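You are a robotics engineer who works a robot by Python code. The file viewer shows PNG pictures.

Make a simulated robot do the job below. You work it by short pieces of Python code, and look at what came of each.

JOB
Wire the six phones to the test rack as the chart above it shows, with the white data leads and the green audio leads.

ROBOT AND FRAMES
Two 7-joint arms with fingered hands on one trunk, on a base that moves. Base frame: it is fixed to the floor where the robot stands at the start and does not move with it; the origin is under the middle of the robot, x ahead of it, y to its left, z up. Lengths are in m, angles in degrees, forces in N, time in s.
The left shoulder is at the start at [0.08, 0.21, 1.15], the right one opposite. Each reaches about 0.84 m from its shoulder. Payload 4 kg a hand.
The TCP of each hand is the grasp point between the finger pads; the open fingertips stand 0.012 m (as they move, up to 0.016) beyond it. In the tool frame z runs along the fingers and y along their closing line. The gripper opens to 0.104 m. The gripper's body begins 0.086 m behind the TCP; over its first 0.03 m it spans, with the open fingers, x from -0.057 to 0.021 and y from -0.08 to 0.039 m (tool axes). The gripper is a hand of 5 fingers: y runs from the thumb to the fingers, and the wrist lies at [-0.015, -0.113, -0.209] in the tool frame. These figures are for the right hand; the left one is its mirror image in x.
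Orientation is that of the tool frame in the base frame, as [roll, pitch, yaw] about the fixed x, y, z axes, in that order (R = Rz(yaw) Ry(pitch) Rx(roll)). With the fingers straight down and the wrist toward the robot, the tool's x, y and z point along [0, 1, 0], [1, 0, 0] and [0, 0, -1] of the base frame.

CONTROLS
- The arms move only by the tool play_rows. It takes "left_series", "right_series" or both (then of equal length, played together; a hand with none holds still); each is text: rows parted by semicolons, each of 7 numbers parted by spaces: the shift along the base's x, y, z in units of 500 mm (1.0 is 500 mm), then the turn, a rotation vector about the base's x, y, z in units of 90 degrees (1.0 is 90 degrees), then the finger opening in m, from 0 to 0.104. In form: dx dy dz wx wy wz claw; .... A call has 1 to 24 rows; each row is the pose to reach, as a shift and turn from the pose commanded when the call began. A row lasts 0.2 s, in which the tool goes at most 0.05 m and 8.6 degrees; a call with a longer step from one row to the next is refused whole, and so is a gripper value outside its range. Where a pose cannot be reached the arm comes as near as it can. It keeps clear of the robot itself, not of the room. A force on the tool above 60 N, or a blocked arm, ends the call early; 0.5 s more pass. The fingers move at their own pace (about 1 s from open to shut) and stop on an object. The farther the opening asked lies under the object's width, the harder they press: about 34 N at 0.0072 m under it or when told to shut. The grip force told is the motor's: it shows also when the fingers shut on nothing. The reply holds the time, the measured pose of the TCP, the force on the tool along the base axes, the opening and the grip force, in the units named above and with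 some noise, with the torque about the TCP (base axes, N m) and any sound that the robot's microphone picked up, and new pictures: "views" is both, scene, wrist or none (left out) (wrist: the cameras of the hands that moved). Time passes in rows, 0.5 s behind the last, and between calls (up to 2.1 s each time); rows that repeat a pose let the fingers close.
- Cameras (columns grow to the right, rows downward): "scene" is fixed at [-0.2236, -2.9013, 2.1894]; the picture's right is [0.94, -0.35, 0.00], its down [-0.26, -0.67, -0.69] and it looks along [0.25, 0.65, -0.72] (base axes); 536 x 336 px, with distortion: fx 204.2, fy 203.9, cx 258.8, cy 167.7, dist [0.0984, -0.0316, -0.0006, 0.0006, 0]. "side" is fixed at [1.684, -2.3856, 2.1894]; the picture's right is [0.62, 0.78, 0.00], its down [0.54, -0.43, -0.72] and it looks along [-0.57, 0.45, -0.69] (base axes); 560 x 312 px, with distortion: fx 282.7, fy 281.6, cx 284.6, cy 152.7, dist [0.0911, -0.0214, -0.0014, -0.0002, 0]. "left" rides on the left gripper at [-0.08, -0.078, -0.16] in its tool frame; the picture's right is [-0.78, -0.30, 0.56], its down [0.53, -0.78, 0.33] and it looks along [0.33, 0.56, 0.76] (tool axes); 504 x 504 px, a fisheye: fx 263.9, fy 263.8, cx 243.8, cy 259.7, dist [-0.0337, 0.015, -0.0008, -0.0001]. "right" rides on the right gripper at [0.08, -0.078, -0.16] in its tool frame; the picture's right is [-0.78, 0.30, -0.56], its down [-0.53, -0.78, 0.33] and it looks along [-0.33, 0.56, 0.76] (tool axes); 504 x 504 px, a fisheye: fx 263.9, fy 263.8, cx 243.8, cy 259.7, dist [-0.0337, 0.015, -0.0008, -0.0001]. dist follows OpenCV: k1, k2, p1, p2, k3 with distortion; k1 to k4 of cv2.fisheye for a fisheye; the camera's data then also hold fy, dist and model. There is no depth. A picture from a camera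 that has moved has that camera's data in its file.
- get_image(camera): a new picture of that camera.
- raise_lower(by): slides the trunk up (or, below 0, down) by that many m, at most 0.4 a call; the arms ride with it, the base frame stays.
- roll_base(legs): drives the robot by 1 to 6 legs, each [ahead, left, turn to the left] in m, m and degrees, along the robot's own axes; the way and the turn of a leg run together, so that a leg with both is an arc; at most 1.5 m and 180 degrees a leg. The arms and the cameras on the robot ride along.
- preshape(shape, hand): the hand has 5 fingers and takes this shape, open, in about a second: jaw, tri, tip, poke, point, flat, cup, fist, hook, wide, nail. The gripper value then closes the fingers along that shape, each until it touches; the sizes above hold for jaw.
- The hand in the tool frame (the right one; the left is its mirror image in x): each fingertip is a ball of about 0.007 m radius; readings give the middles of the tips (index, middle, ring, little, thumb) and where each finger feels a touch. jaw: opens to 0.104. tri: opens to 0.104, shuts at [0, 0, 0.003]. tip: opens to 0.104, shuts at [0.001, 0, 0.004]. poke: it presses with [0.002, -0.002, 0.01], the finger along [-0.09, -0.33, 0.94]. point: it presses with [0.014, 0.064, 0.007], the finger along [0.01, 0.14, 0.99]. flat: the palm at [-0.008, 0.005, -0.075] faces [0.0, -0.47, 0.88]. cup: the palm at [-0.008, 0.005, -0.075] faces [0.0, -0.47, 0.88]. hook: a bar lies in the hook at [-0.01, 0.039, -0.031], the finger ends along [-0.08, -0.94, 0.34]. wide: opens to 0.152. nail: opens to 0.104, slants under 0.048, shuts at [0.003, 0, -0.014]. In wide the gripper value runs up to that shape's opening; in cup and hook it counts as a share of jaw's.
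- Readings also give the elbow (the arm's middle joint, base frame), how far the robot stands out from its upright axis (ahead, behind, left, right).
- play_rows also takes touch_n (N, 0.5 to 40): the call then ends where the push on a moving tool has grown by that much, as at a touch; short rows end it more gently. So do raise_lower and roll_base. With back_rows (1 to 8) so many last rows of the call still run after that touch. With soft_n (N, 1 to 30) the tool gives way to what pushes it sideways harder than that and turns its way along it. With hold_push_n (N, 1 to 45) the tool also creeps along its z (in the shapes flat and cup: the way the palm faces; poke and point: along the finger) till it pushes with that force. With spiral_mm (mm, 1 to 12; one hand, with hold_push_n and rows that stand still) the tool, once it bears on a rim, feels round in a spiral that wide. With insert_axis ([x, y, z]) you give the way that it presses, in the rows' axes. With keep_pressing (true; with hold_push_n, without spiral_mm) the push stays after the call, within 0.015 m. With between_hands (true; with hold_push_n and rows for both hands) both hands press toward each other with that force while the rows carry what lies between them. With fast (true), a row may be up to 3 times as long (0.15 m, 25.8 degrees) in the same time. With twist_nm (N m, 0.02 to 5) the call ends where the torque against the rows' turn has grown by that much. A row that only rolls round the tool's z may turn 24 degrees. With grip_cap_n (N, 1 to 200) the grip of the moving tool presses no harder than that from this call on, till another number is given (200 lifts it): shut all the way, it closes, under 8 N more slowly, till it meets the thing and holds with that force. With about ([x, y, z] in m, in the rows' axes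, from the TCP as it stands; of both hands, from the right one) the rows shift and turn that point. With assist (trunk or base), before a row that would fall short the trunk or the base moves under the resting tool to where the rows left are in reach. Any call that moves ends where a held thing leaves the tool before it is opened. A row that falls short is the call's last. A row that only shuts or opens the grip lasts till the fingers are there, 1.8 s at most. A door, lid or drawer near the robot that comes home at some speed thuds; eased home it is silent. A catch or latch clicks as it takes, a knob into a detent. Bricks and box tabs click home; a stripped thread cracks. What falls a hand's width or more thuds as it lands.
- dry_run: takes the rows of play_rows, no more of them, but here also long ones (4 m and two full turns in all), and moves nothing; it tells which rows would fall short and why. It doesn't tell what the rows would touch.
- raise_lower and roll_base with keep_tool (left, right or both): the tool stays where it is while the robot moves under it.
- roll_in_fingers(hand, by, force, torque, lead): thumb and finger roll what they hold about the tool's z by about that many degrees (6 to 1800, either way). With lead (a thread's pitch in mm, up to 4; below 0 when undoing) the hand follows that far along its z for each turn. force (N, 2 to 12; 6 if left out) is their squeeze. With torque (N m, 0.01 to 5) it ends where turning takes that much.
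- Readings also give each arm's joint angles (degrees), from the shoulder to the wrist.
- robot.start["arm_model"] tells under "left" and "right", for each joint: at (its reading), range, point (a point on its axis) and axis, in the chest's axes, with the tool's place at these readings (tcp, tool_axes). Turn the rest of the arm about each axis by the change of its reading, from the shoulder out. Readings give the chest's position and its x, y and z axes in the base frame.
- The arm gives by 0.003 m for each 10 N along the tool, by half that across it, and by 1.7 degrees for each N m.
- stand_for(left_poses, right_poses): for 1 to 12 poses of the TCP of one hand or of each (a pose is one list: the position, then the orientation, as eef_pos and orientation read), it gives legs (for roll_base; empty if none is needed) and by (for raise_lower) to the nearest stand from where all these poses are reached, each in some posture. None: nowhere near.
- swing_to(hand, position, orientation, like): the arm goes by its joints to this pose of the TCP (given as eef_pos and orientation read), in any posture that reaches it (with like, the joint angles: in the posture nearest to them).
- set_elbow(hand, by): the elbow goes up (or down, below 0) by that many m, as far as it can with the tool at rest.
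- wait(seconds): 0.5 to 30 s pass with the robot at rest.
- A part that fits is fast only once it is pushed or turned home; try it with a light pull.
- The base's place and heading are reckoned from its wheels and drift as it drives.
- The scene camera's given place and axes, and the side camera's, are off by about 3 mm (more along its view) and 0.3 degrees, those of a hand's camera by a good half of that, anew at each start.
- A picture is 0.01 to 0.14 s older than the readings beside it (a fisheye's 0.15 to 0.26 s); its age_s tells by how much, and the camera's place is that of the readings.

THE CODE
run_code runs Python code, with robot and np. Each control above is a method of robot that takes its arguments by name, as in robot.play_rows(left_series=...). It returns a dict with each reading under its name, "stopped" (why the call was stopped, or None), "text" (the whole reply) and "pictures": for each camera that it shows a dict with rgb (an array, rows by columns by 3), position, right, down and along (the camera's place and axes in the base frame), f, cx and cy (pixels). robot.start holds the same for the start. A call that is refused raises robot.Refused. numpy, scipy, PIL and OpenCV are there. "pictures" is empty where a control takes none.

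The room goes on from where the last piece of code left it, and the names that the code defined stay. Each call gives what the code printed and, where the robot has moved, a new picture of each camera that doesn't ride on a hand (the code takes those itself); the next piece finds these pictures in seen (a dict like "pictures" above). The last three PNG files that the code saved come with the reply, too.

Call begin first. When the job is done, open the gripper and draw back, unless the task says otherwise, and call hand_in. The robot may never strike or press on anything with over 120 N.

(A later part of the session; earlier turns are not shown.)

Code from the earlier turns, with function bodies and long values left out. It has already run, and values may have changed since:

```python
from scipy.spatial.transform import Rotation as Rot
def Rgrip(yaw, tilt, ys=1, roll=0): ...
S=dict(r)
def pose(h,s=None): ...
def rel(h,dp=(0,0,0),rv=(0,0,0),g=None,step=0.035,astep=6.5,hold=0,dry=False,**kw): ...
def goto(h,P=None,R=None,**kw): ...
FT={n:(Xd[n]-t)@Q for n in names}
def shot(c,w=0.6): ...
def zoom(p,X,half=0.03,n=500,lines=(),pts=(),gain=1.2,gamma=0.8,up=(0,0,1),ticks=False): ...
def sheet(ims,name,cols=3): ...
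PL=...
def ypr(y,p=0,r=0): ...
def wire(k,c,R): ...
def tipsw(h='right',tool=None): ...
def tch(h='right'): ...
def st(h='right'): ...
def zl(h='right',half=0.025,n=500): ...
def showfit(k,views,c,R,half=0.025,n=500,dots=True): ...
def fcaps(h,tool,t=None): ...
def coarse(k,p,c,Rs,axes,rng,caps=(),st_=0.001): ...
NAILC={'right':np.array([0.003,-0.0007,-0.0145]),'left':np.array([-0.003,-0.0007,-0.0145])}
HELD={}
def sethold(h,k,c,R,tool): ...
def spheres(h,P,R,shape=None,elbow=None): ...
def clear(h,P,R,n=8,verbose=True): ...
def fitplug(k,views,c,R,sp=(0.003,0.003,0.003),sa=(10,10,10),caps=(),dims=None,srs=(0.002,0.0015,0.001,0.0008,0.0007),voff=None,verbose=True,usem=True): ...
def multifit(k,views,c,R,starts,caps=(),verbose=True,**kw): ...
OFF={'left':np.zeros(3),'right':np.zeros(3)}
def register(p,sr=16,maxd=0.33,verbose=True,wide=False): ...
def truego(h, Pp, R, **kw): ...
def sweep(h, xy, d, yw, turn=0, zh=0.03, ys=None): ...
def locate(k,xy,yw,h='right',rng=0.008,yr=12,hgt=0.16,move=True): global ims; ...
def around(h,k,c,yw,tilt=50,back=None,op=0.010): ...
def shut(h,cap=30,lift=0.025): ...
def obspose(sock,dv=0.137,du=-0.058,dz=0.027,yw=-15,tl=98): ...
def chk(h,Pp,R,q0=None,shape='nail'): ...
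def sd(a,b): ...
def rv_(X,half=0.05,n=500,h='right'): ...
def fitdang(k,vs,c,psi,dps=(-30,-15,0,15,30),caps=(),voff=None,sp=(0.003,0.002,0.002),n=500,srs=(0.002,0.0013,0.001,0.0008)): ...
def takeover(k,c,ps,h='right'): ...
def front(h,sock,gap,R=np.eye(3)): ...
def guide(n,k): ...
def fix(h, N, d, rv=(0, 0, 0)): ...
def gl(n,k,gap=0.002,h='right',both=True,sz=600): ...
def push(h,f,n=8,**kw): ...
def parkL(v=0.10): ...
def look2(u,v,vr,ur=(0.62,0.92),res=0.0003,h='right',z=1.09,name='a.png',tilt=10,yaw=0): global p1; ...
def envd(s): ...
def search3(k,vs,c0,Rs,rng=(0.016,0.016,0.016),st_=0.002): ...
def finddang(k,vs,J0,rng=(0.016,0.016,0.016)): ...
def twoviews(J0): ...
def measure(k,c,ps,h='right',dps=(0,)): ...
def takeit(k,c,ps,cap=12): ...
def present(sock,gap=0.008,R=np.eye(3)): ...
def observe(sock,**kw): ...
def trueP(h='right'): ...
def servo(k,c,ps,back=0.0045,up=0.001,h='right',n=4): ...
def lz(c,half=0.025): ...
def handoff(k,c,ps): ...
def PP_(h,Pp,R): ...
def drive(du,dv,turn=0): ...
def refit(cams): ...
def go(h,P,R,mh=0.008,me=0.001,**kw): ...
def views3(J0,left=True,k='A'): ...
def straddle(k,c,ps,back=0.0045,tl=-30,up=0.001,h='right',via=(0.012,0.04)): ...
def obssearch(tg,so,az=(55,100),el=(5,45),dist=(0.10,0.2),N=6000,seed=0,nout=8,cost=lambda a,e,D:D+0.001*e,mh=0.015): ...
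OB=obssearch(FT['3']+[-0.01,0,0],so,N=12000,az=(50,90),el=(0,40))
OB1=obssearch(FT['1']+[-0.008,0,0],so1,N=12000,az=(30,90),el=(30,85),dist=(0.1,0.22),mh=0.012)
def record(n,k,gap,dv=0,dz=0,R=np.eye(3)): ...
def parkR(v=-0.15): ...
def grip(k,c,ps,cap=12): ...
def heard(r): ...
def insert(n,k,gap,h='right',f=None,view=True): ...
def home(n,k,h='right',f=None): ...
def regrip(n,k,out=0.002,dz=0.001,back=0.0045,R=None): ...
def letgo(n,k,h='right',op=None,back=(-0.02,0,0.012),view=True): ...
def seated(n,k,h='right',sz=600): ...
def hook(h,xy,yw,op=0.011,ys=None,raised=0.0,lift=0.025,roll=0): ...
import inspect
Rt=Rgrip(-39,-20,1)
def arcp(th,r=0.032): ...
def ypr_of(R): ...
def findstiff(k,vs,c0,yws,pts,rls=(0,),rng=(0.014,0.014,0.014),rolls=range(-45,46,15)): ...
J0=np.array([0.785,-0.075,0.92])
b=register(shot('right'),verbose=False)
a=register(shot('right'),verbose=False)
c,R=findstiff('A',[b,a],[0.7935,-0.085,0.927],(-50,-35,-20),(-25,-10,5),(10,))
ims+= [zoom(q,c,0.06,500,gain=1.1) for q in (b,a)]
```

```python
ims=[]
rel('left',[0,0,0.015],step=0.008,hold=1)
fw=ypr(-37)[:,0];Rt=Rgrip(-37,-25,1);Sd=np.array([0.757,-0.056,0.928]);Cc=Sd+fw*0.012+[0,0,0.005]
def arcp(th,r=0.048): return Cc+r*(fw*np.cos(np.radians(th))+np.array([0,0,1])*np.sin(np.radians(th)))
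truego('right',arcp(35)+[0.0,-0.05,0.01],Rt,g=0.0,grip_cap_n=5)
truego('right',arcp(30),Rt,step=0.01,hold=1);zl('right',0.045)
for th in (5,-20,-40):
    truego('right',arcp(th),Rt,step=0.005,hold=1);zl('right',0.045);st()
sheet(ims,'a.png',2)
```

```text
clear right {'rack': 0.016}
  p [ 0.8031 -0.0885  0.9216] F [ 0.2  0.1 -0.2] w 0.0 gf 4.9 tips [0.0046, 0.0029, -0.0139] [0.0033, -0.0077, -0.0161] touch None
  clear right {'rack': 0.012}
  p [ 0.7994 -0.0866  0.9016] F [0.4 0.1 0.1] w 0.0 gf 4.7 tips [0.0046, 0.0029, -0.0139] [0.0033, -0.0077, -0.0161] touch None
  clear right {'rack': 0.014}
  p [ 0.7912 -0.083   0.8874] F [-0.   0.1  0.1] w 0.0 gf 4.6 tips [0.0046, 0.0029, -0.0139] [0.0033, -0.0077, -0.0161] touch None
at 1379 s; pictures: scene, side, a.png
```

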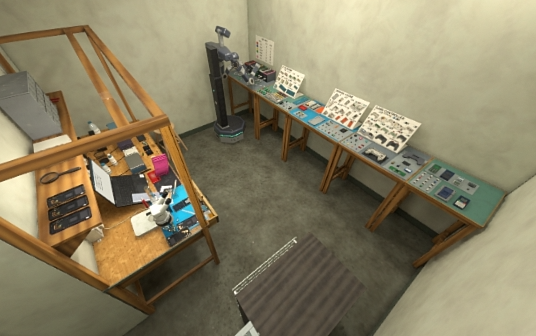

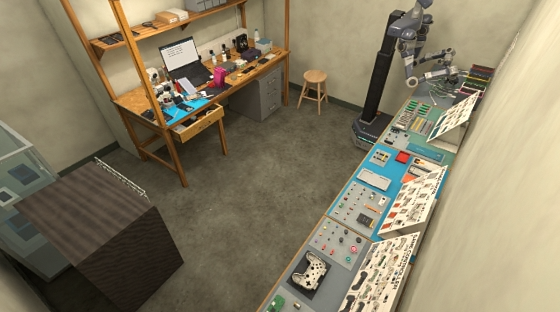

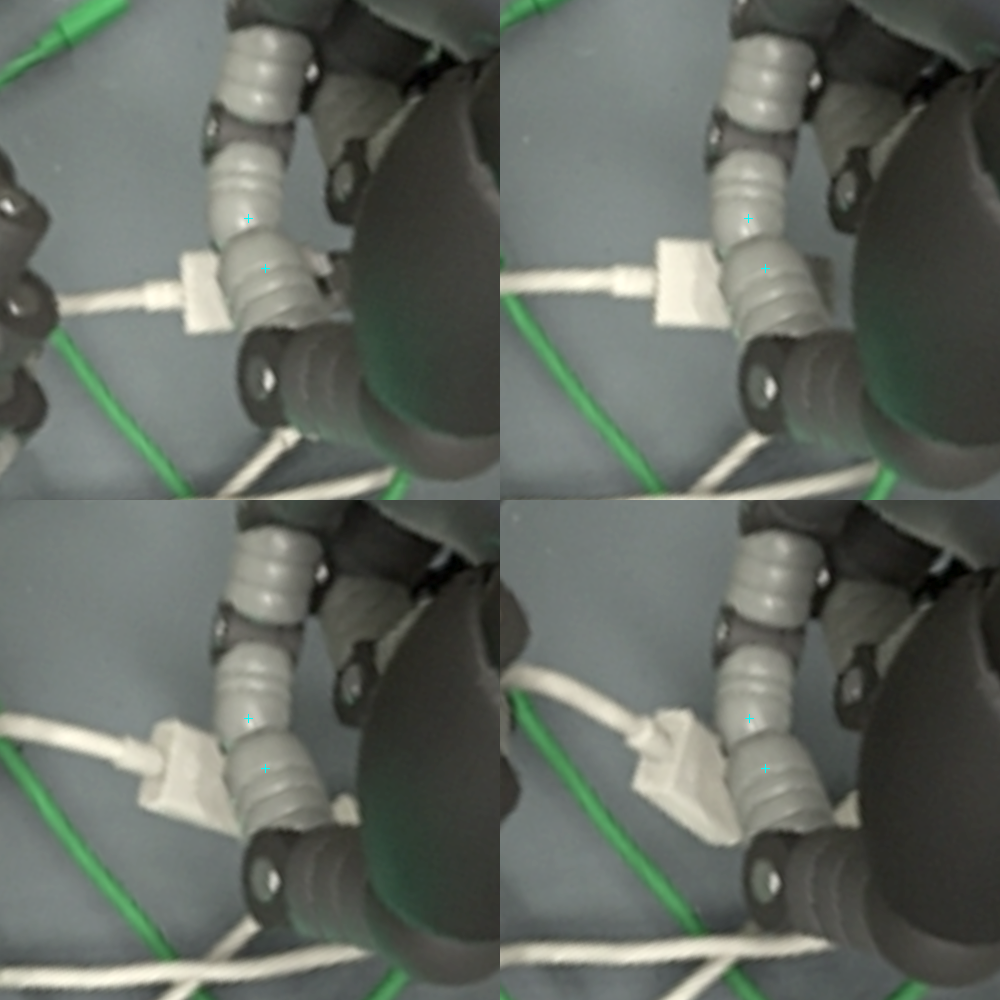

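```python
ims=[]
truego('right',arcp(-62),Rt,step=0.005,hold=2);zl('right',0.045);st()
truego('right',arcp(-30,0.058),Rt,step=0.005);truego('right',arcp(0,0.06)+[-0.01,-0.03,0.0],Rt,step=0.008)
J0=np.array([0.785,-0.075,0.915])
truego('right',J0+[0.003,-0.085,-0.005],Rgrip(-30,-5,1),hold=1,g=0.03);b=register(shot('right'),verbose=False)
truego('right',J0+[0.03,-0.11,-0.005],Rgrip(0,40,1),hold=1);a=register(shot('right'),verbose=False);l=register(shot('left'),verbose=False)
c,R=findstiff('A',[b,a],[0.787,-0.08,0.906],(-55,-35,-15),(30,45,60,75),(10,))
ims+= [zoom(q,c,0.06,500,gain=1.1) for q in (b,a,l)]
sheet(ims,'a.png',3)
```

```text
p [ 0.7839 -0.0752  0.8739] F [-0.2  0.1  0.5] w 0.0 gf 5.2 tips [0.0046, 0.0029, -0.0139] [0.0033, -0.0077, -0.0161] touch None
  clear right {'rack': 0.009, 'plugs': 0.012}
  clear right {'rack': 0.009, 'plugs': 0.016}
  clear right {'rack': 0.018}
  search [(79.4, [-35.0, 60.0, 10.0]), (68.1, [-55.0, 60.0, 10.0]), (59.1, [-15.0, 60.0, 10.0])]
fit A c [ 0.7855 -0.0777  0.8911] ypr [-39.2  61.3  12.7] score 36.8 inl 163 / 187
at 1390 s; pictures: scene, side, a.png
```

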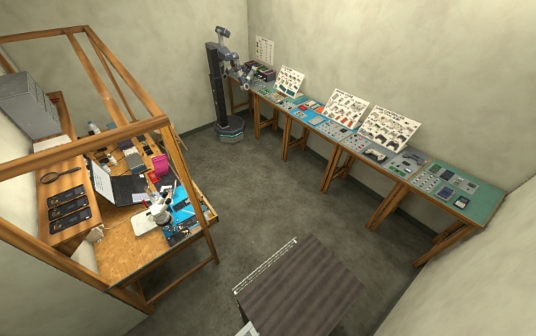

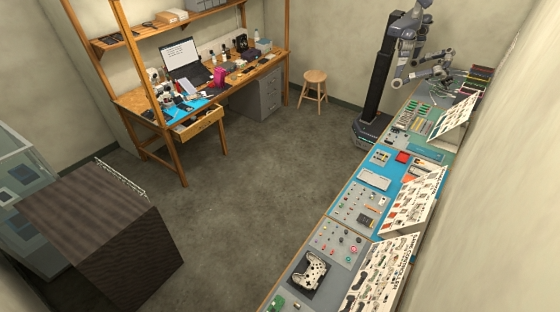

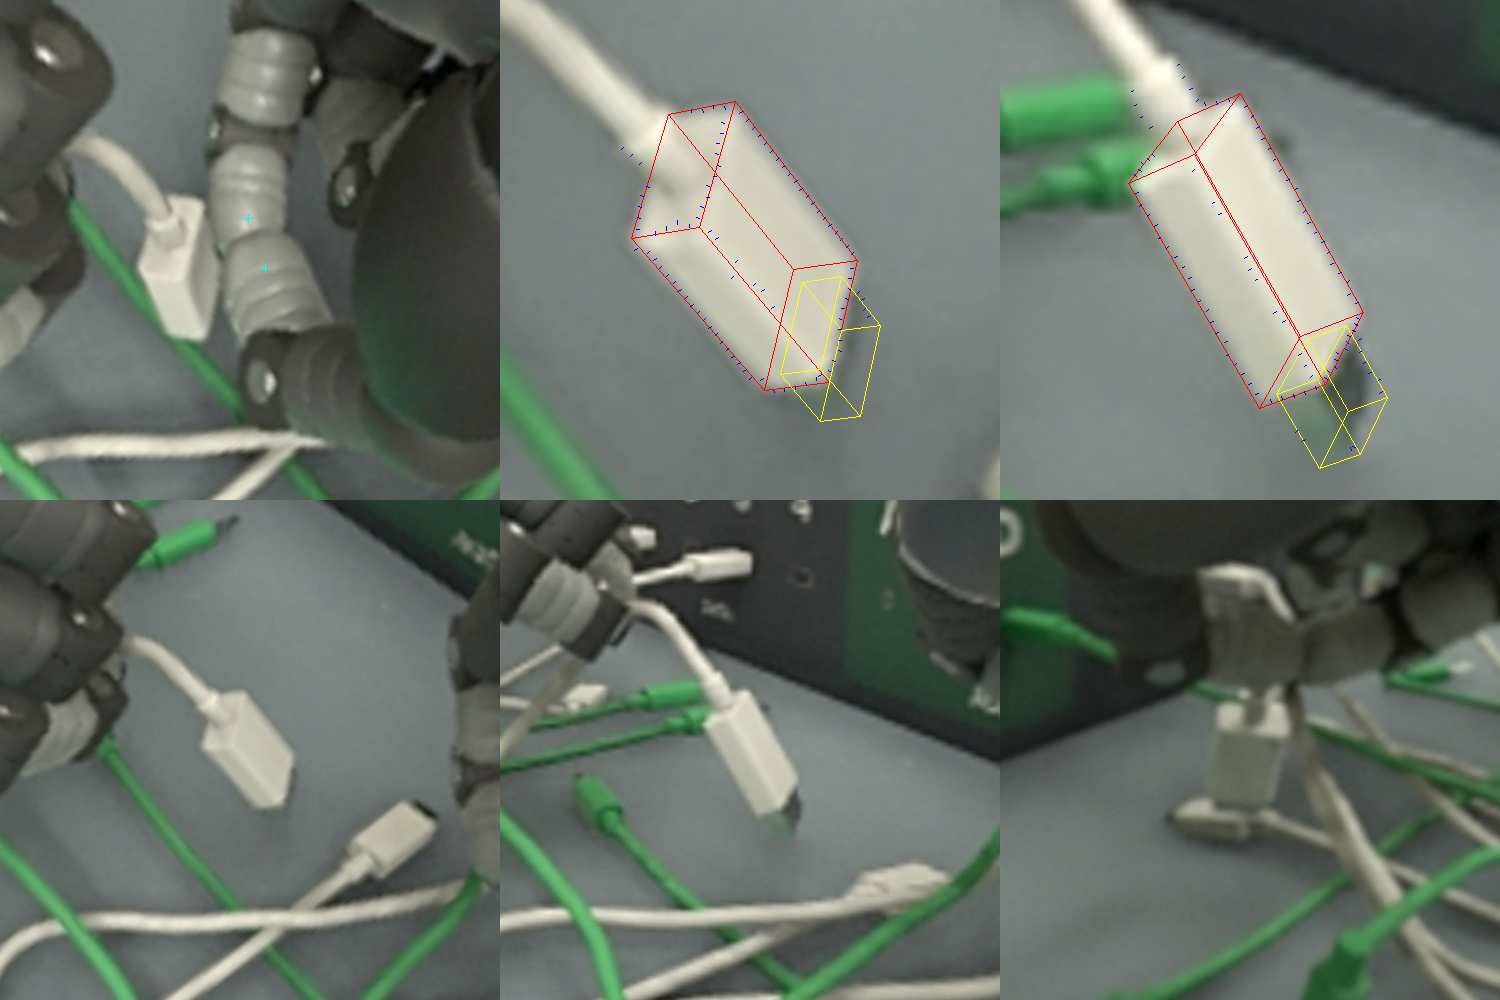

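```python
def measureR(k,c,R,h='right',ax=None):
    p=register(shot(h,0.6),verbose=False);caps=fcaps(h,p['tool']);c0=c.copy()
    s,c1,_=coarse(k,p,c,[R],[R[:,2],R[:,1]*0.3],0.004,caps,0.0005);p['abs']=False
    c1,R1=fitplug(k,[p],c+R[:,2]*((c1-c)@R[:,2]),R,sp=(0.0004,0.0004,0.002),sa=(4,0.5,0.5),caps=caps,srs=(0.0013,0.001,0.0008),verbose=False)
    c=c+R[:,2]*((c1-c)@R[:,2]);tp=tipsw(h,p['tool']);e=(tp-c)@R
    print('  tips in plug frame mm (along,side,up)',(e*1e3).round(1).tolist(),'shift %.1f'%((c-c0)@R[:,2]*1e3),p['ok']);measure.p=p
    measure.im=zoom(p,c,0.028,500,pts=tp,gain=1.2,lines=wire(k,c,R));return c,(p['tool'][0]+p['tool'][1]@NAILC[h]-c)@R
def servoR(k,c,R,back=0.0045,up=0.001,h='right',n=4):
    for i in range(n):
        c,e=measureR(k,c,R);d=np.array([-back,0,up])-e;print('   off',(d*1e3).round(1))
        if abs(d[0])<0.0015 and abs(d[1])<0.002 and abs(d[2])<0.0006 or i==n-1: break
        rel(h,R@d*0.8,step=0.006,hold=2)
    ims.append(measure.im);return c
def straddleR(k,c,R,tl=58,back=0.0045,up=0.001,h='right',via=(0.025,0.012),dry=False):
    Rt=R@Rgrip(0,tl,1);Pp=c-R[:,0]*back;W=PL[k]['W'];V=Pp+R[:,2]*via[0]-R[:,0]*via[1]
    if dry:
        for X in (V,Pp):
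            P=X-Rt@NAILC[h];s=spheres(h,P,Rt);so=spheres('left',*pose('left'));print({k_:round(float(v),3) for k_,v in envd(s).items() if v<0.03},'hand',(np.linalg.norm(s[:,None,:3]-so[None,:,:3],axis=2)-s[:,None,3]-so[None,:,3]).min().round(4),goto(h,P,Rt,dry=True)['text'].split('\n')[0])
        return
    sd_=R[:,1]*[1,1,0];sd_/=np.linalg.norm(sd_)
    truego(h,V-sd_*0.05+[0,0,0.005],Rt,g=W+0.014)
    truego(h,V,Rt,mh=0.003)
    truego(h,Pp+R[:,2]*(up+0.002),Rt,step=0.008,hold=2,mh=0.0)
    rel(h,g=W+0.006,hold=1);return servoR(k,c,R,back,up,h)
def takeoverR(k,c,R,h='right'):
    p=register(shot(h,0.5),verbose=False);t=np.array([tch(h)[0],tch(h)[4]])@p['tool'][1].T+p['tool'][0]
    c=c+R[:,1]*((t.mean(0)-c)@R[:,1]);c=c+R[:,2]*((tipsw(h,p['tool']).mean(0)-c)@R[:,2]-0.0008);sethold(h,k,c,R,p['tool']);print('  in tool',(HELD[h][1]*1e3).round(1))
def gripR(k,c,R,cap=12):
    rel('right',g=0,hold=3,grip_cap_n=5);st();rel('right',hold=2,grip_cap_n=cap);st();takeoverR(k,c,R)
    rel('left',g=0.022,hold=1);P,Rl=pose('left');rel('left',-Rl[:,2]*0.025,step=0.01)
for tl in (50,55,60): straddleR('A',c,R,tl,dry=True,via=(0.022,0.005))
```

```text
{} hand 0.0245 every row is in reach
{} hand 0.0057 every row is in reach
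{} hand 0.0201 every row is in reach
{} hand 0.0022 every row is in reach
{} hand 0.015 every row is in reach
{} hand -0.0027 every row is in reach
at 1390 s; pictures: scene, side
```

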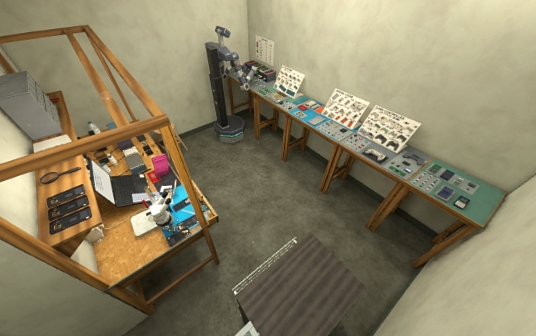

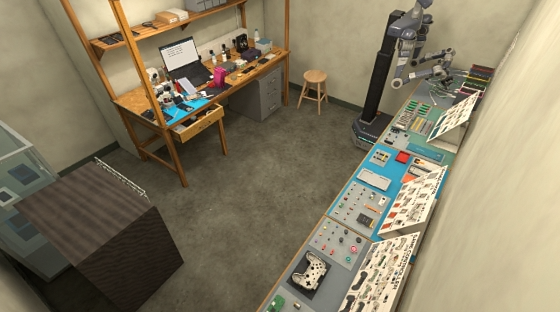

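```python
ims=[]
Pl,Rl=pose('left');E=Pl+Rl@NAILC['left']+OFF['left'];print(E)
truego('left',E,Rgrip(-33,60,-1),step=0.008,astep=4,hold=2);st('left')
vs=views3(J0+[0,0,-0.005],left=False)
c,R=findstiff('A',vs,c,(-40,),(45,60,75),(10,),rng=(0.01,0.01,0.01))
sheet(ims,'a.png',3)
for tl in (55,60): straddleR('A',c,R,tl,dry=True,via=(0.022,0.005))
```

```text
[ 0.7583 -0.054   0.9274]
  p [ 0.7696 -0.0655  0.9228] F [ 0.2 -0.  -0.2] w 0.0001 gf 6.5 tips [-0.004, 0.0049, -0.0127] [-0.003, -0.0084, -0.0138] touch None
  reg [True, True]
  search [(71.6, [-40.0, 45.0, 10.0]), (59.8, [-40.0, 60.0, 10.0]), (40.9, [-40.0, 75.0, 10.0])]
fit A c [ 0.79   -0.0844  0.8987] ypr [-40.9  49.3  14.5] score 37.7 inl 163 / 203
{} hand 0.0212 every row is in reach
{} hand 0.0023 every row is in reach
{} hand 0.016 every row is in reach
{} hand -0.0013 every row is in reach
at 1396 s; pictures: scene, side, a.png
```

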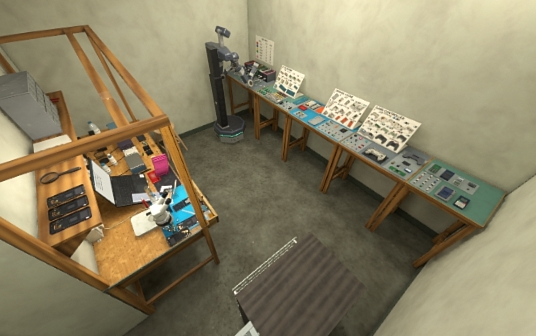

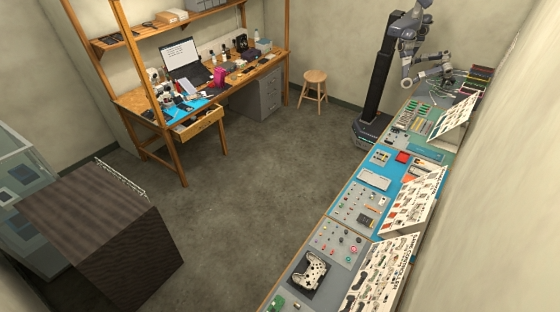

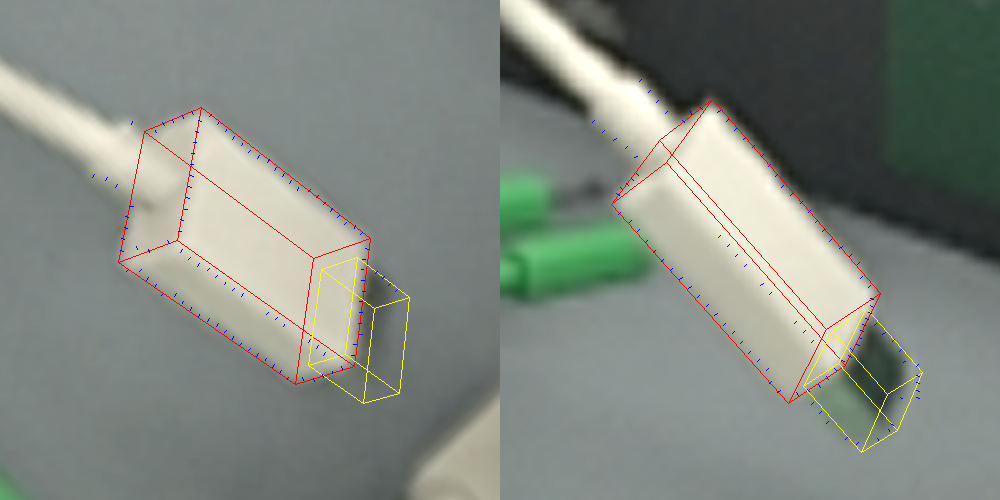

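```python
ims=[]
c=straddleR('A',c,R,53,via=(0.022,0.005));st();st('left')
ims.append(zoom(measure.p,c,0.028,500,gain=1.2));zl('left',0.05)
sheet(ims,'a.png',3)
```

```text
clear right {'hand': 0.006}
  tips in plug frame mm (along,side,up) [[-4.6, 18.3, 2.1], [-4.4, -16.7, 4.2]] shift 0.8 False
   off [ 0.6 -0.  -1.7]
  tips in plug frame mm (along,side,up) [[-4.3, 17.7, -1.2], [-4.1, -17.3, 0.9]] shift 1.5 False
   off [0.3 0.6 1.5]
  tips in plug frame mm (along,side,up) [[-3.1, 17.9, -4.8], [-2.9, -17.1, -2.7]] shift 4.9 False
   off [-0.9  0.4  5.2]
  tips in plug frame mm (along,side,up) [[-3.9, 18.3, -2.4], [-3.7, -16.7, -0.3]] shift 1.4 False
   off [-0.   0.   2.8]
  p [ 0.7944 -0.0881  0.8922] F [ 0.2 -0.3  0.1] w 0.0217 gf 0.0 tips [0.0031, 0.0176, -0.0137] [0.0014, -0.0174, -0.0148] touch None
  p [ 0.7699 -0.0654  0.9229] F [-0.3  0.3 -0.2] w 0.0001 gf 6.2 tips [-0.004, 0.0049, -0.0127] [-0.003, -0.0084, -0.0138] touch None
at 1406 s; pictures: scene, side, a.png
```

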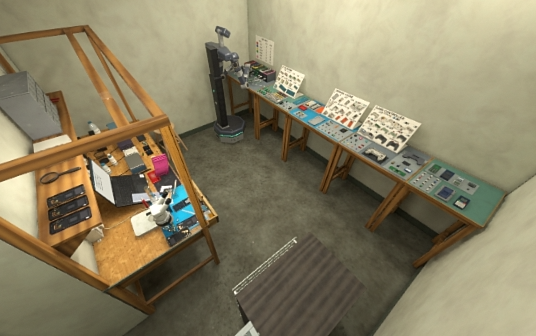

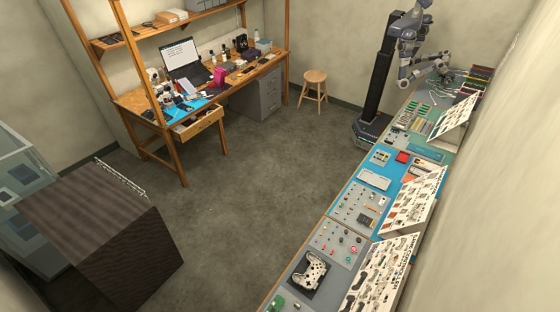

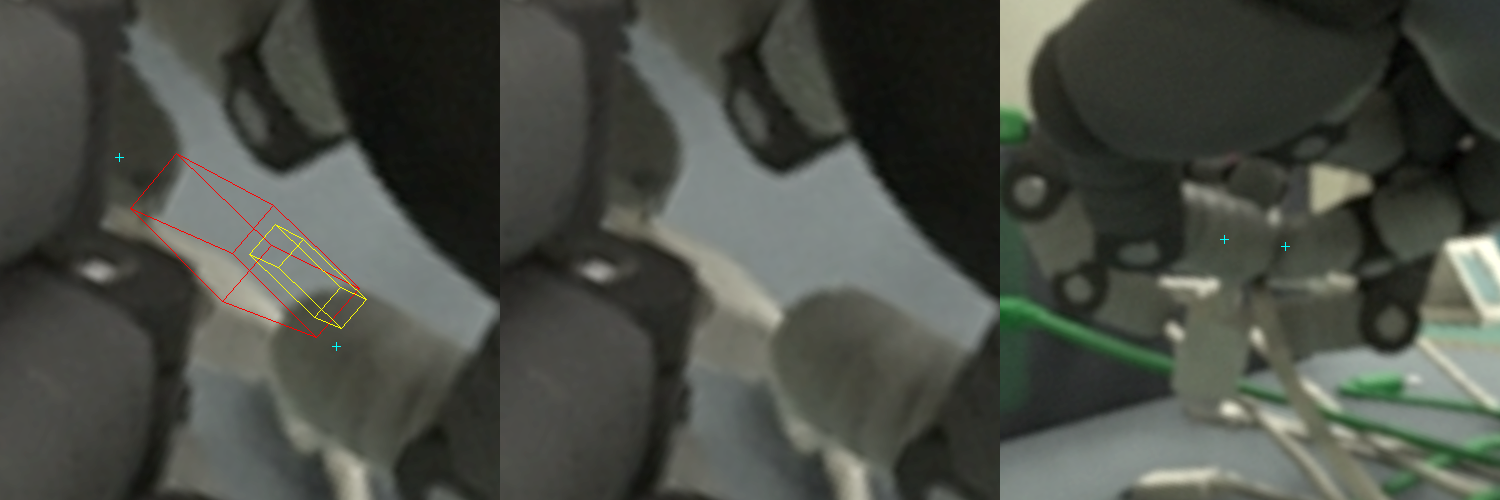

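```python
ims=[]
c=np.array([0.79,-0.0844,0.8987]);Rt=R@Rgrip(0,53,1)
truego('right',c-R[:,0]*0.0045+R[:,2]*0.001,Rt,step=0.004,hold=2,mh=0.0)
p=shot('right',0.6);p2=register(p,verbose=False);print(p2['ok'])
tp=tipsw('right',p2['tool']);print(((tp-c)@R*1e3).round(1))
ims.append(zoom(p2,c,0.028,500,pts=tp,gain=1.3,lines=wire('A',c,R)));ims.append(zoom(p2,c,0.028,500,gain=1.3))
l=register(shot('left',0.5),verbose=False);ims.append(zoom(l,c,0.028,500,gain=1.3,pts=tp,lines=wire('A',c,R)));print(l['ok'])
sheet(ims,'a.png',3)
```

```text
clear right {'hand': 0.004}
False
[[ -3.8  17.5   0.1]
 [ -3.6 -17.5   2.2]]
True
at 1408 s; pictures: scene, side, a.png
```

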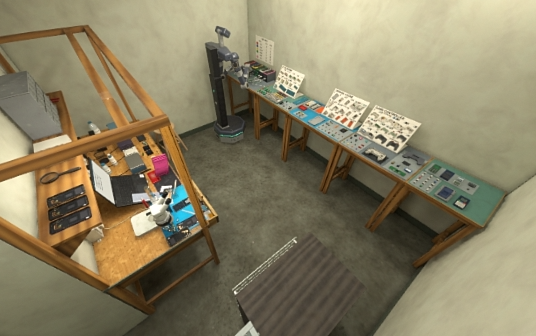

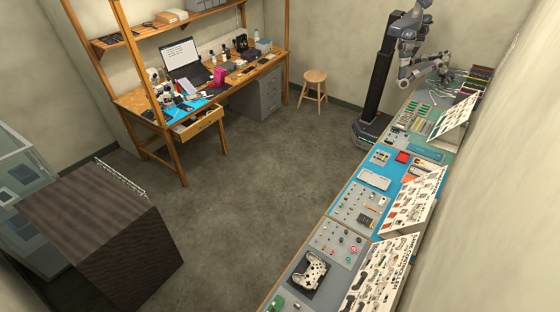

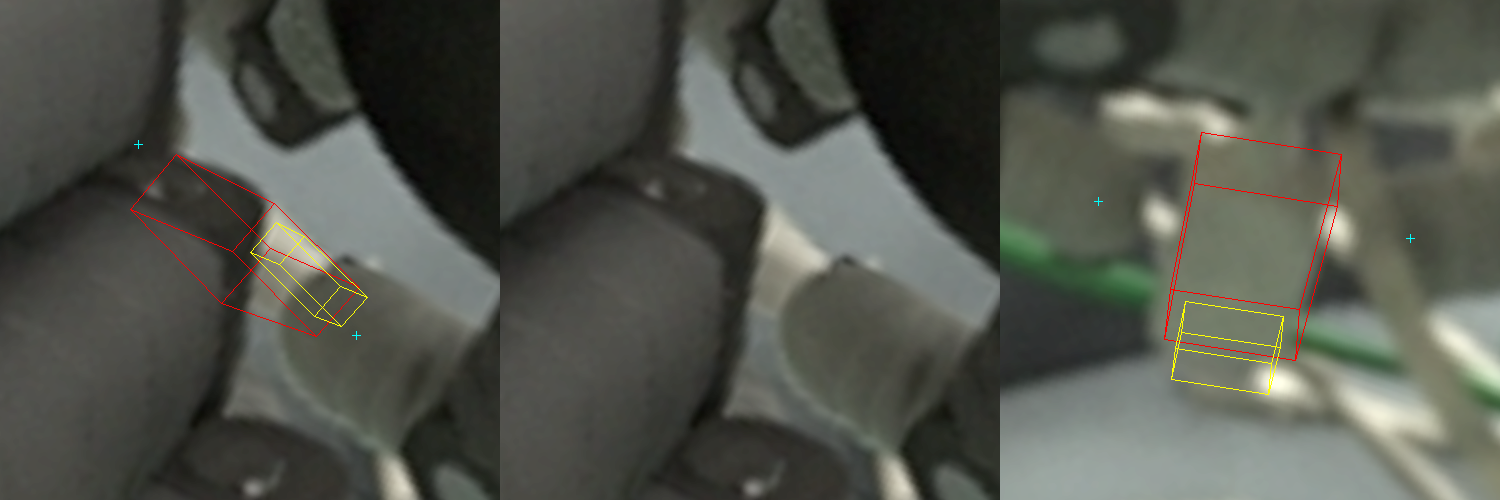

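```python
ims=[]
rel('right',R[:,1]*0.001,hold=1)
rel('right',g=0,hold=3,grip_cap_n=5);st();zl('right',0.03)
sheet(ims,'a.png')
```

```text
p [ 0.7928 -0.0855  0.8888] F [-0.  -0.2  0.1] w 0.0112 gf 5.5 tips [0.0027, 0.013, -0.0129] [0.0028, -0.0144, -0.0154] touch [[0.0021, 0.0078, -0.0117], None, None, None, [0.002, -0.0078, -0.0151]]
at 1411 s; pictures: scene, side, a.png
```

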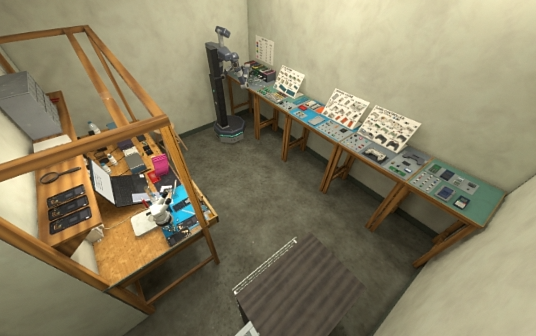

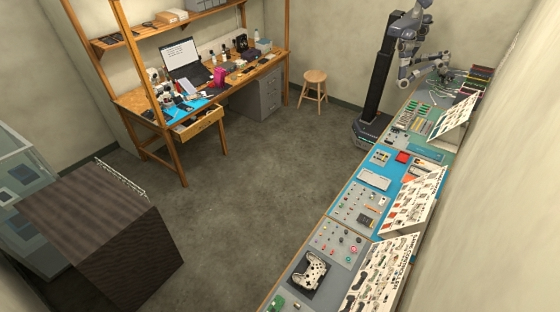

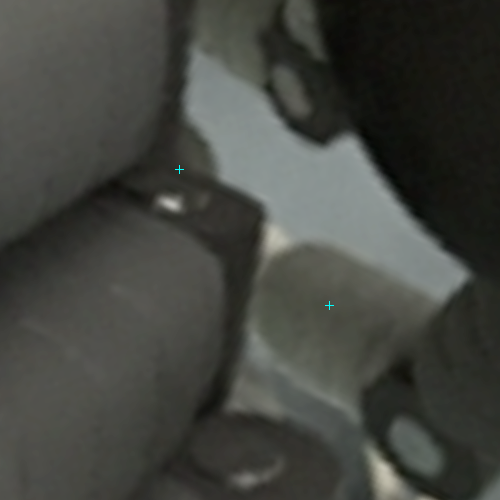

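```python
ims=[]
rel('right',hold=2,grip_cap_n=12);st();takeoverR('A',c,R)
rel('left',g=0.022,hold=1);P,Rl=pose('left');rel('left',-Rl[:,2]*0.03,step=0.01);zl('right',0.04)
P,Rl=pose('left');go('left',P+[-0.01,0.06,0.06],Rl,mh=0.003);zl('right',0.04);st()
q=rv_(c,0.1,h='left')
sheet(ims,'a.png');print(OB[6],OB1[3])
```

```text
p [ 0.7929 -0.0855  0.8887] F [ 0.4 -0.4  0.1] w 0.0109 gf 11.5 tips [0.0033, 0.0113, -0.0131] [0.003, -0.0132, -0.0162] touch [[-0.0003, 0.0069, -0.0104], None, None, None, [0.0023, -0.0083, -0.0128]]
  in tool [  1.5  -0.4 -11.1]
  p [ 0.7928 -0.0853  0.8888] F [ 0.   0.2 -0.2] w 0.0104 gf 11.8 tips [0.0027, 0.0121, -0.0126] [0.0028, -0.014, -0.0152] touch [[0.0006, 0.0074, -0.0111], None, None, None, [0.0032, -0.008, -0.0138]]
(array([0.9935, 0.0838, 1.0018]), array([[ 0.4087, -0.4017,  0.8195],
       [ 0.0797, -0.8788, -0.4705],
       [ 0.9092,  0.2576, -0.3271]]), array([0.861 , 0.2213, 0.9613]), array([  26.1598,   43.6532,  -12.0335,   58.1093,   90.3421,  -81.2241, -143.9364])) (array([1.0117, 0.152 , 0.9953]), array([[ 0.4888, -0.2841,  0.8249],
       [-0.3392, -0.933 , -0.1203],
       [ 0.8037, -0.221 , -0.5524]]), array([0.8628, 0.2712, 1.0366]), array([  34.0216,   53.905 ,  -28.5056,   63.9064,   69.7069,  -79.6832, -132.2836]))
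at 1417 s; pictures: scene, side, a.png
```

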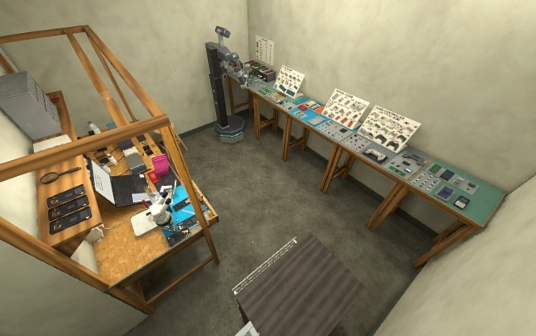

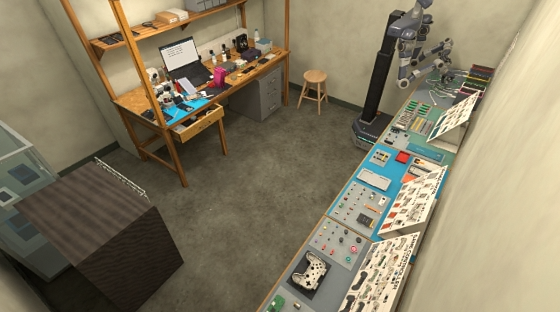

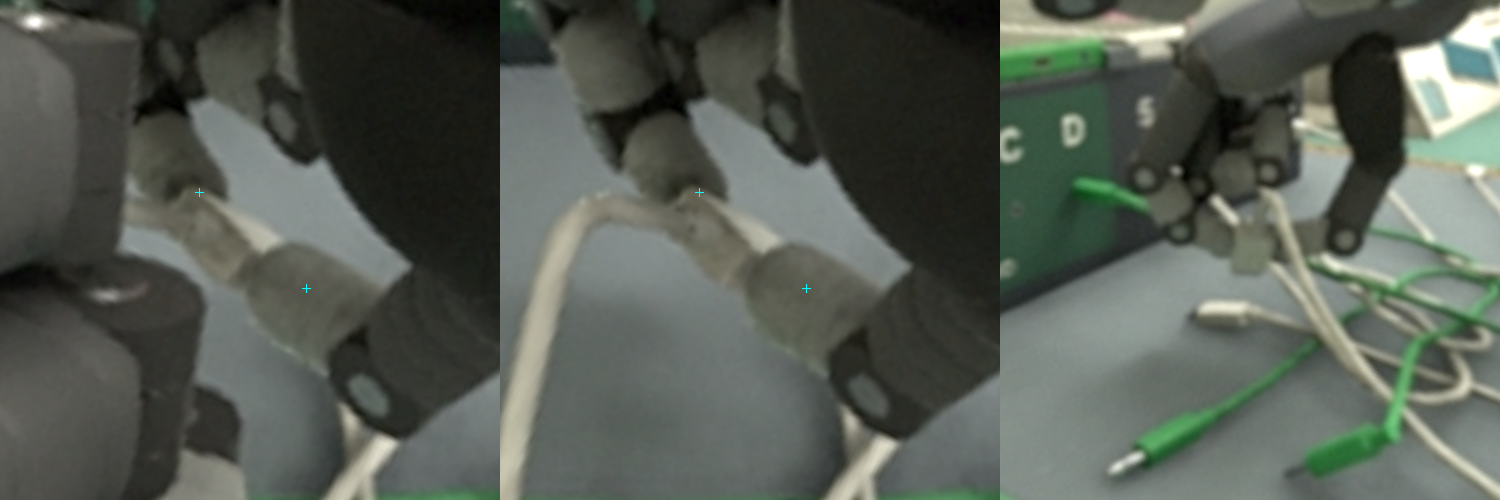

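```python
ims=[]
go('left',np.array([0.88,0.14,1.08]),Rgrip(0,60,-1))
present('4',0.008)
go('left',np.array([0.93,0.12,1.06]),Rgrip(10,60,-1))
Po,Ro=OB[6][0]+[0,-0.025,0],OB[6][1]
go('left',Po+[0,0,0.03],Ro);go('left',Po,Ro,hold=1)
gl('4','A',0.008);sheet(ims,'a.png')
```

```text
clear right {'plugs': 0.003}
  p [0.8872 0.0703 0.8916] F [0.7 0.5 1. ] w 0.0106 gf 12.2 tips [0.0027, 0.0121, -0.0126] [0.0018, -0.0139, -0.0155] touch [[0.0, 0.0065, -0.0101], None, None, None, [0.0021, -0.009, -0.0137]]
  reg True True
  p [0.8874 0.07   0.8917] F [ 0.1 -0.1 -0.1] w 0.0105 gf 11.8 tips [0.0031, 0.0118, -0.0137] [0.003, -0.0138, -0.0156] touch [[0.0002, 0.0067, -0.0108], None, None, None, [0.0028, -0.0089, -0.0145]]
at 1432 s; pictures: scene, side, a.png
```

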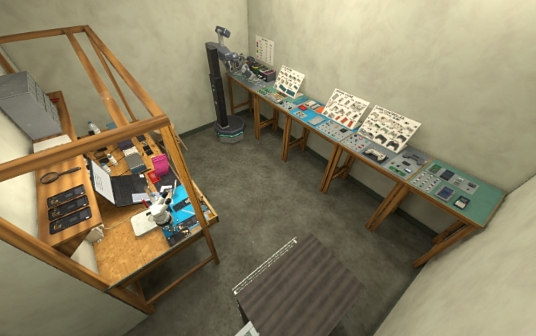

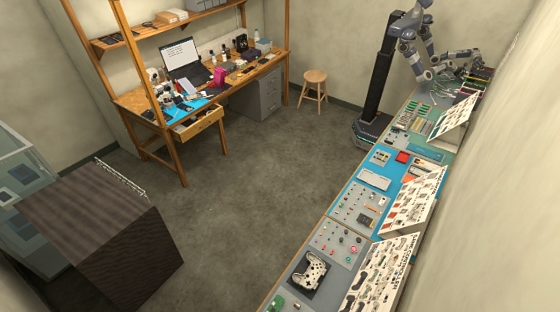

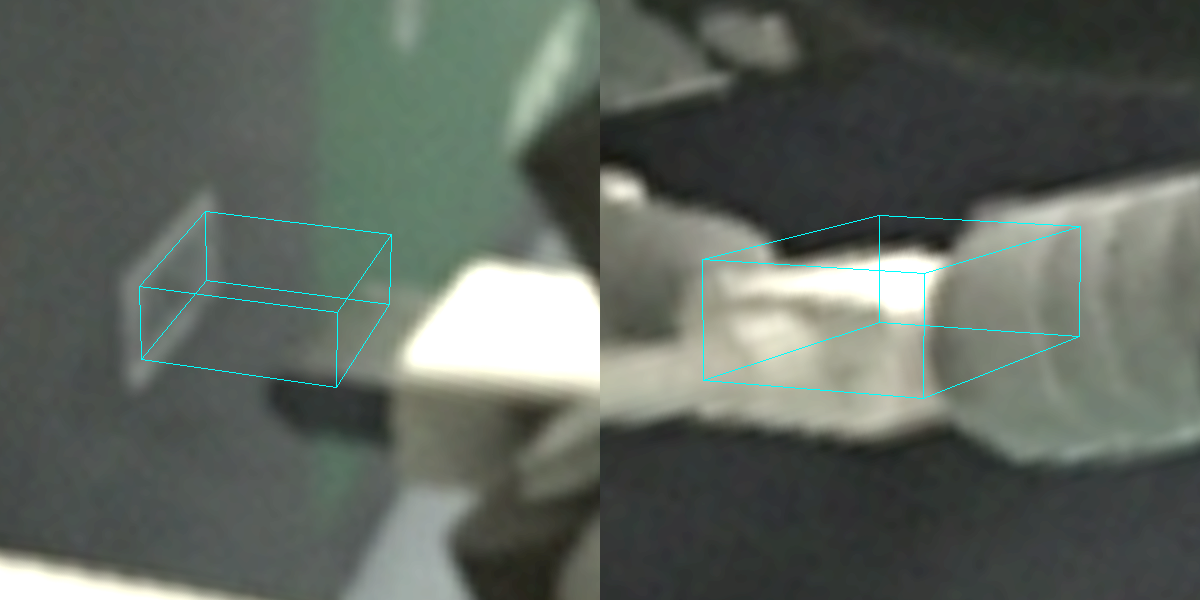

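```python
ims=[]
fix('right',FT['4']+[-0.008,0,-0.003],(3,0,3.5),(-3,-2,0)); gl('4','A',0.005); sheet(ims,'a.png')
```

```text
reg True True
  p [0.8898 0.0695 0.8949] F [ 0.4  0.2 -0.5] w 0.0105 gf 11.8 tips [0.0031, 0.0113, -0.0127] [0.0019, -0.0141, -0.0151] touch [[0.0018, 0.0068, -0.0104], None, None, None, [0.0013, -0.0092, -0.014]]
at 1433 s; pictures: scene, side, a.png
```

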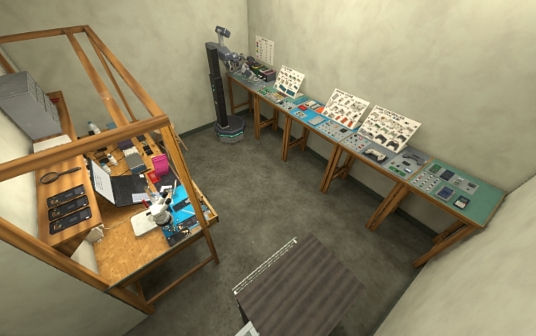

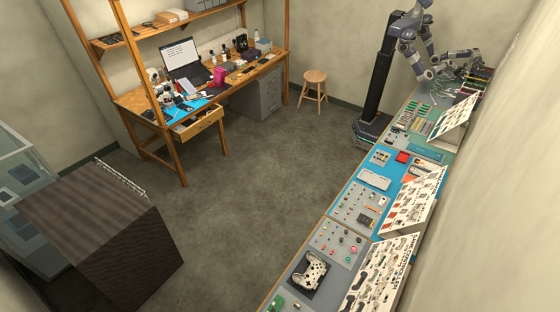

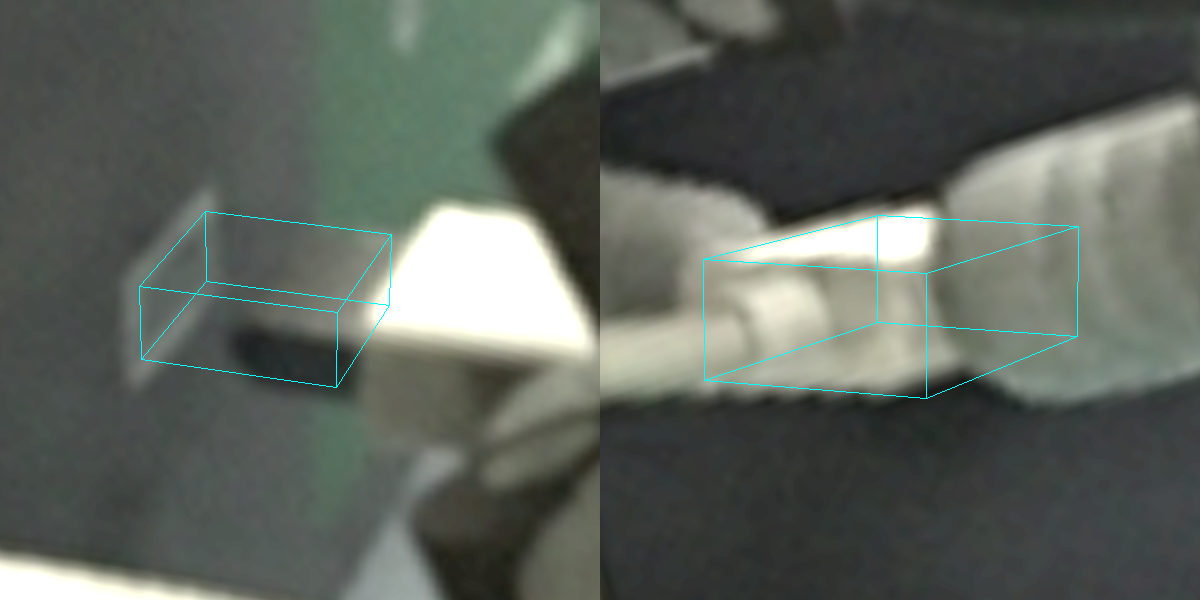

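```python
ims=[]
fix('right',FT['4']+[-0.006,0,-0.001],(2.8,0,1.0),(1.5,-2,0));gl('4','A',0.003);sheet(ims,'a.png')
```

```text
reg True True
  p [0.893  0.0715 0.8952] F [-0.2 -0.1  0.1] w 0.0105 gf 12.6 tips [0.0031, 0.0113, -0.0127] [0.0019, -0.0141, -0.0151] touch [[0.0015, 0.0066, -0.0102], None, None, None, [0.0014, -0.009, -0.0148]]
at 1435 s; pictures: scene, side, a.png
```

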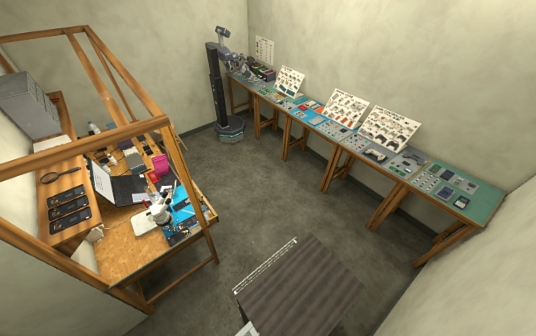

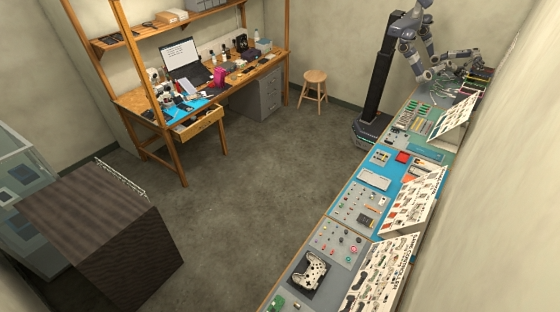

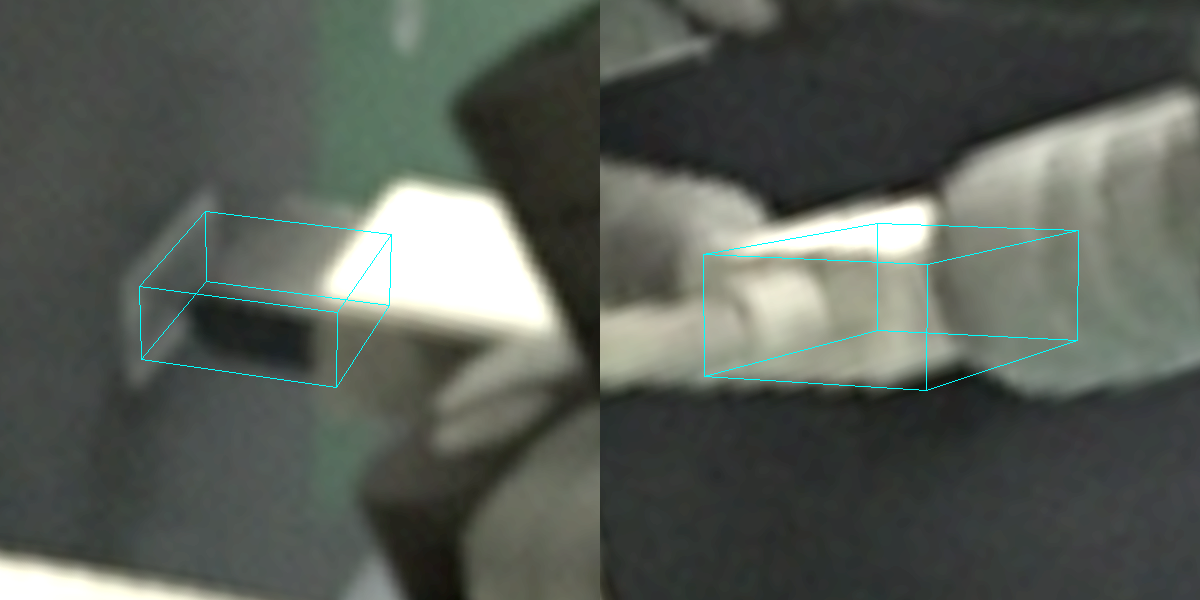

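```python
ims=[]
fix('right',FT['4']+[-0.003,0,0],(0,0,-0.6),(0,0.5,0))
ok=insert('4','A',0.003);print(ok)
if ims: sheet(ims,'a.png')
```

```text
push 2.5 moved mm [ 2.3 -2.1  0.2] F [-1.5 -1.3  0.3] w 0.0104 gf 12.4
  push 6 moved mm [ 3.7  2.  -0.8] F [-3.3 -2.2  1.6] w 0.0097 gf 21.9
  advance [ 5.4 -0.3 -0.7] gap 3.0
  > heard: snap
  p [0.9067 0.07   0.8952] F [-16.4  -5.7   2.5] w 0.0103 gf 29.5 tips [0.0043, 0.0105, -0.0143] [0.005, -0.0135, -0.0164] touch [[0.0016, 0.0054, -0.0111], None, None, None, [0.0027, -0.0098, -0.0111]]
True
at 1444 s; pictures: scene, side
```

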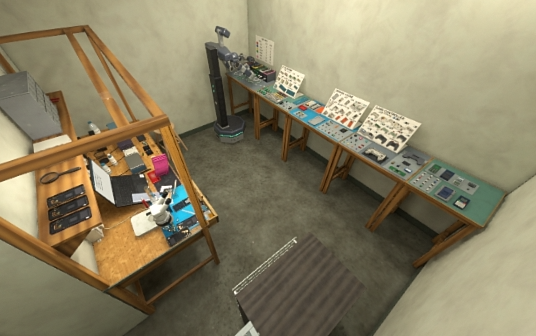

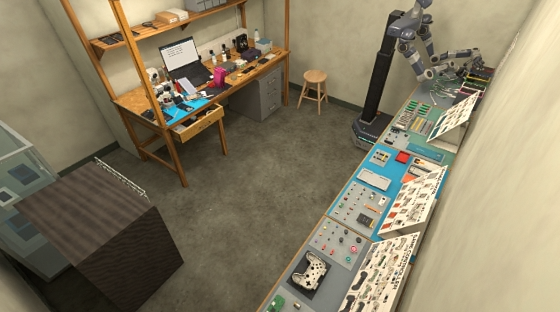

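```python
ims=[]
letgo('4','A',op=0.018);st();seated('3','A');sheet(ims,'a.png',2)
```

```text
push 2 moved mm [-1.2 -1.4  0.3] F [-5.3 -1.9  3.1] w 0.0096 gf 29.8
  p [0.9073 0.0674 0.896 ] F [-1.8 -1.9  2.4] w 0.0169 gf 0.1 tips [0.0039, 0.0146, -0.0142] [0.0045, -0.0175, -0.0148] touch [[0.0074, 0.0405, -0.0197], None, None, None, None]
  reg True
  reg True
  p [0.8881 0.0696 0.9068] F [ 0.5 -0.3 -0.3] w 0.0177 gf 0.1 tips [0.0037, 0.0158, -0.013] [0.0033, -0.0166, -0.0153] touch None
  reg True
  reg True
at 1454 s; pictures: scene, side, a.png
```

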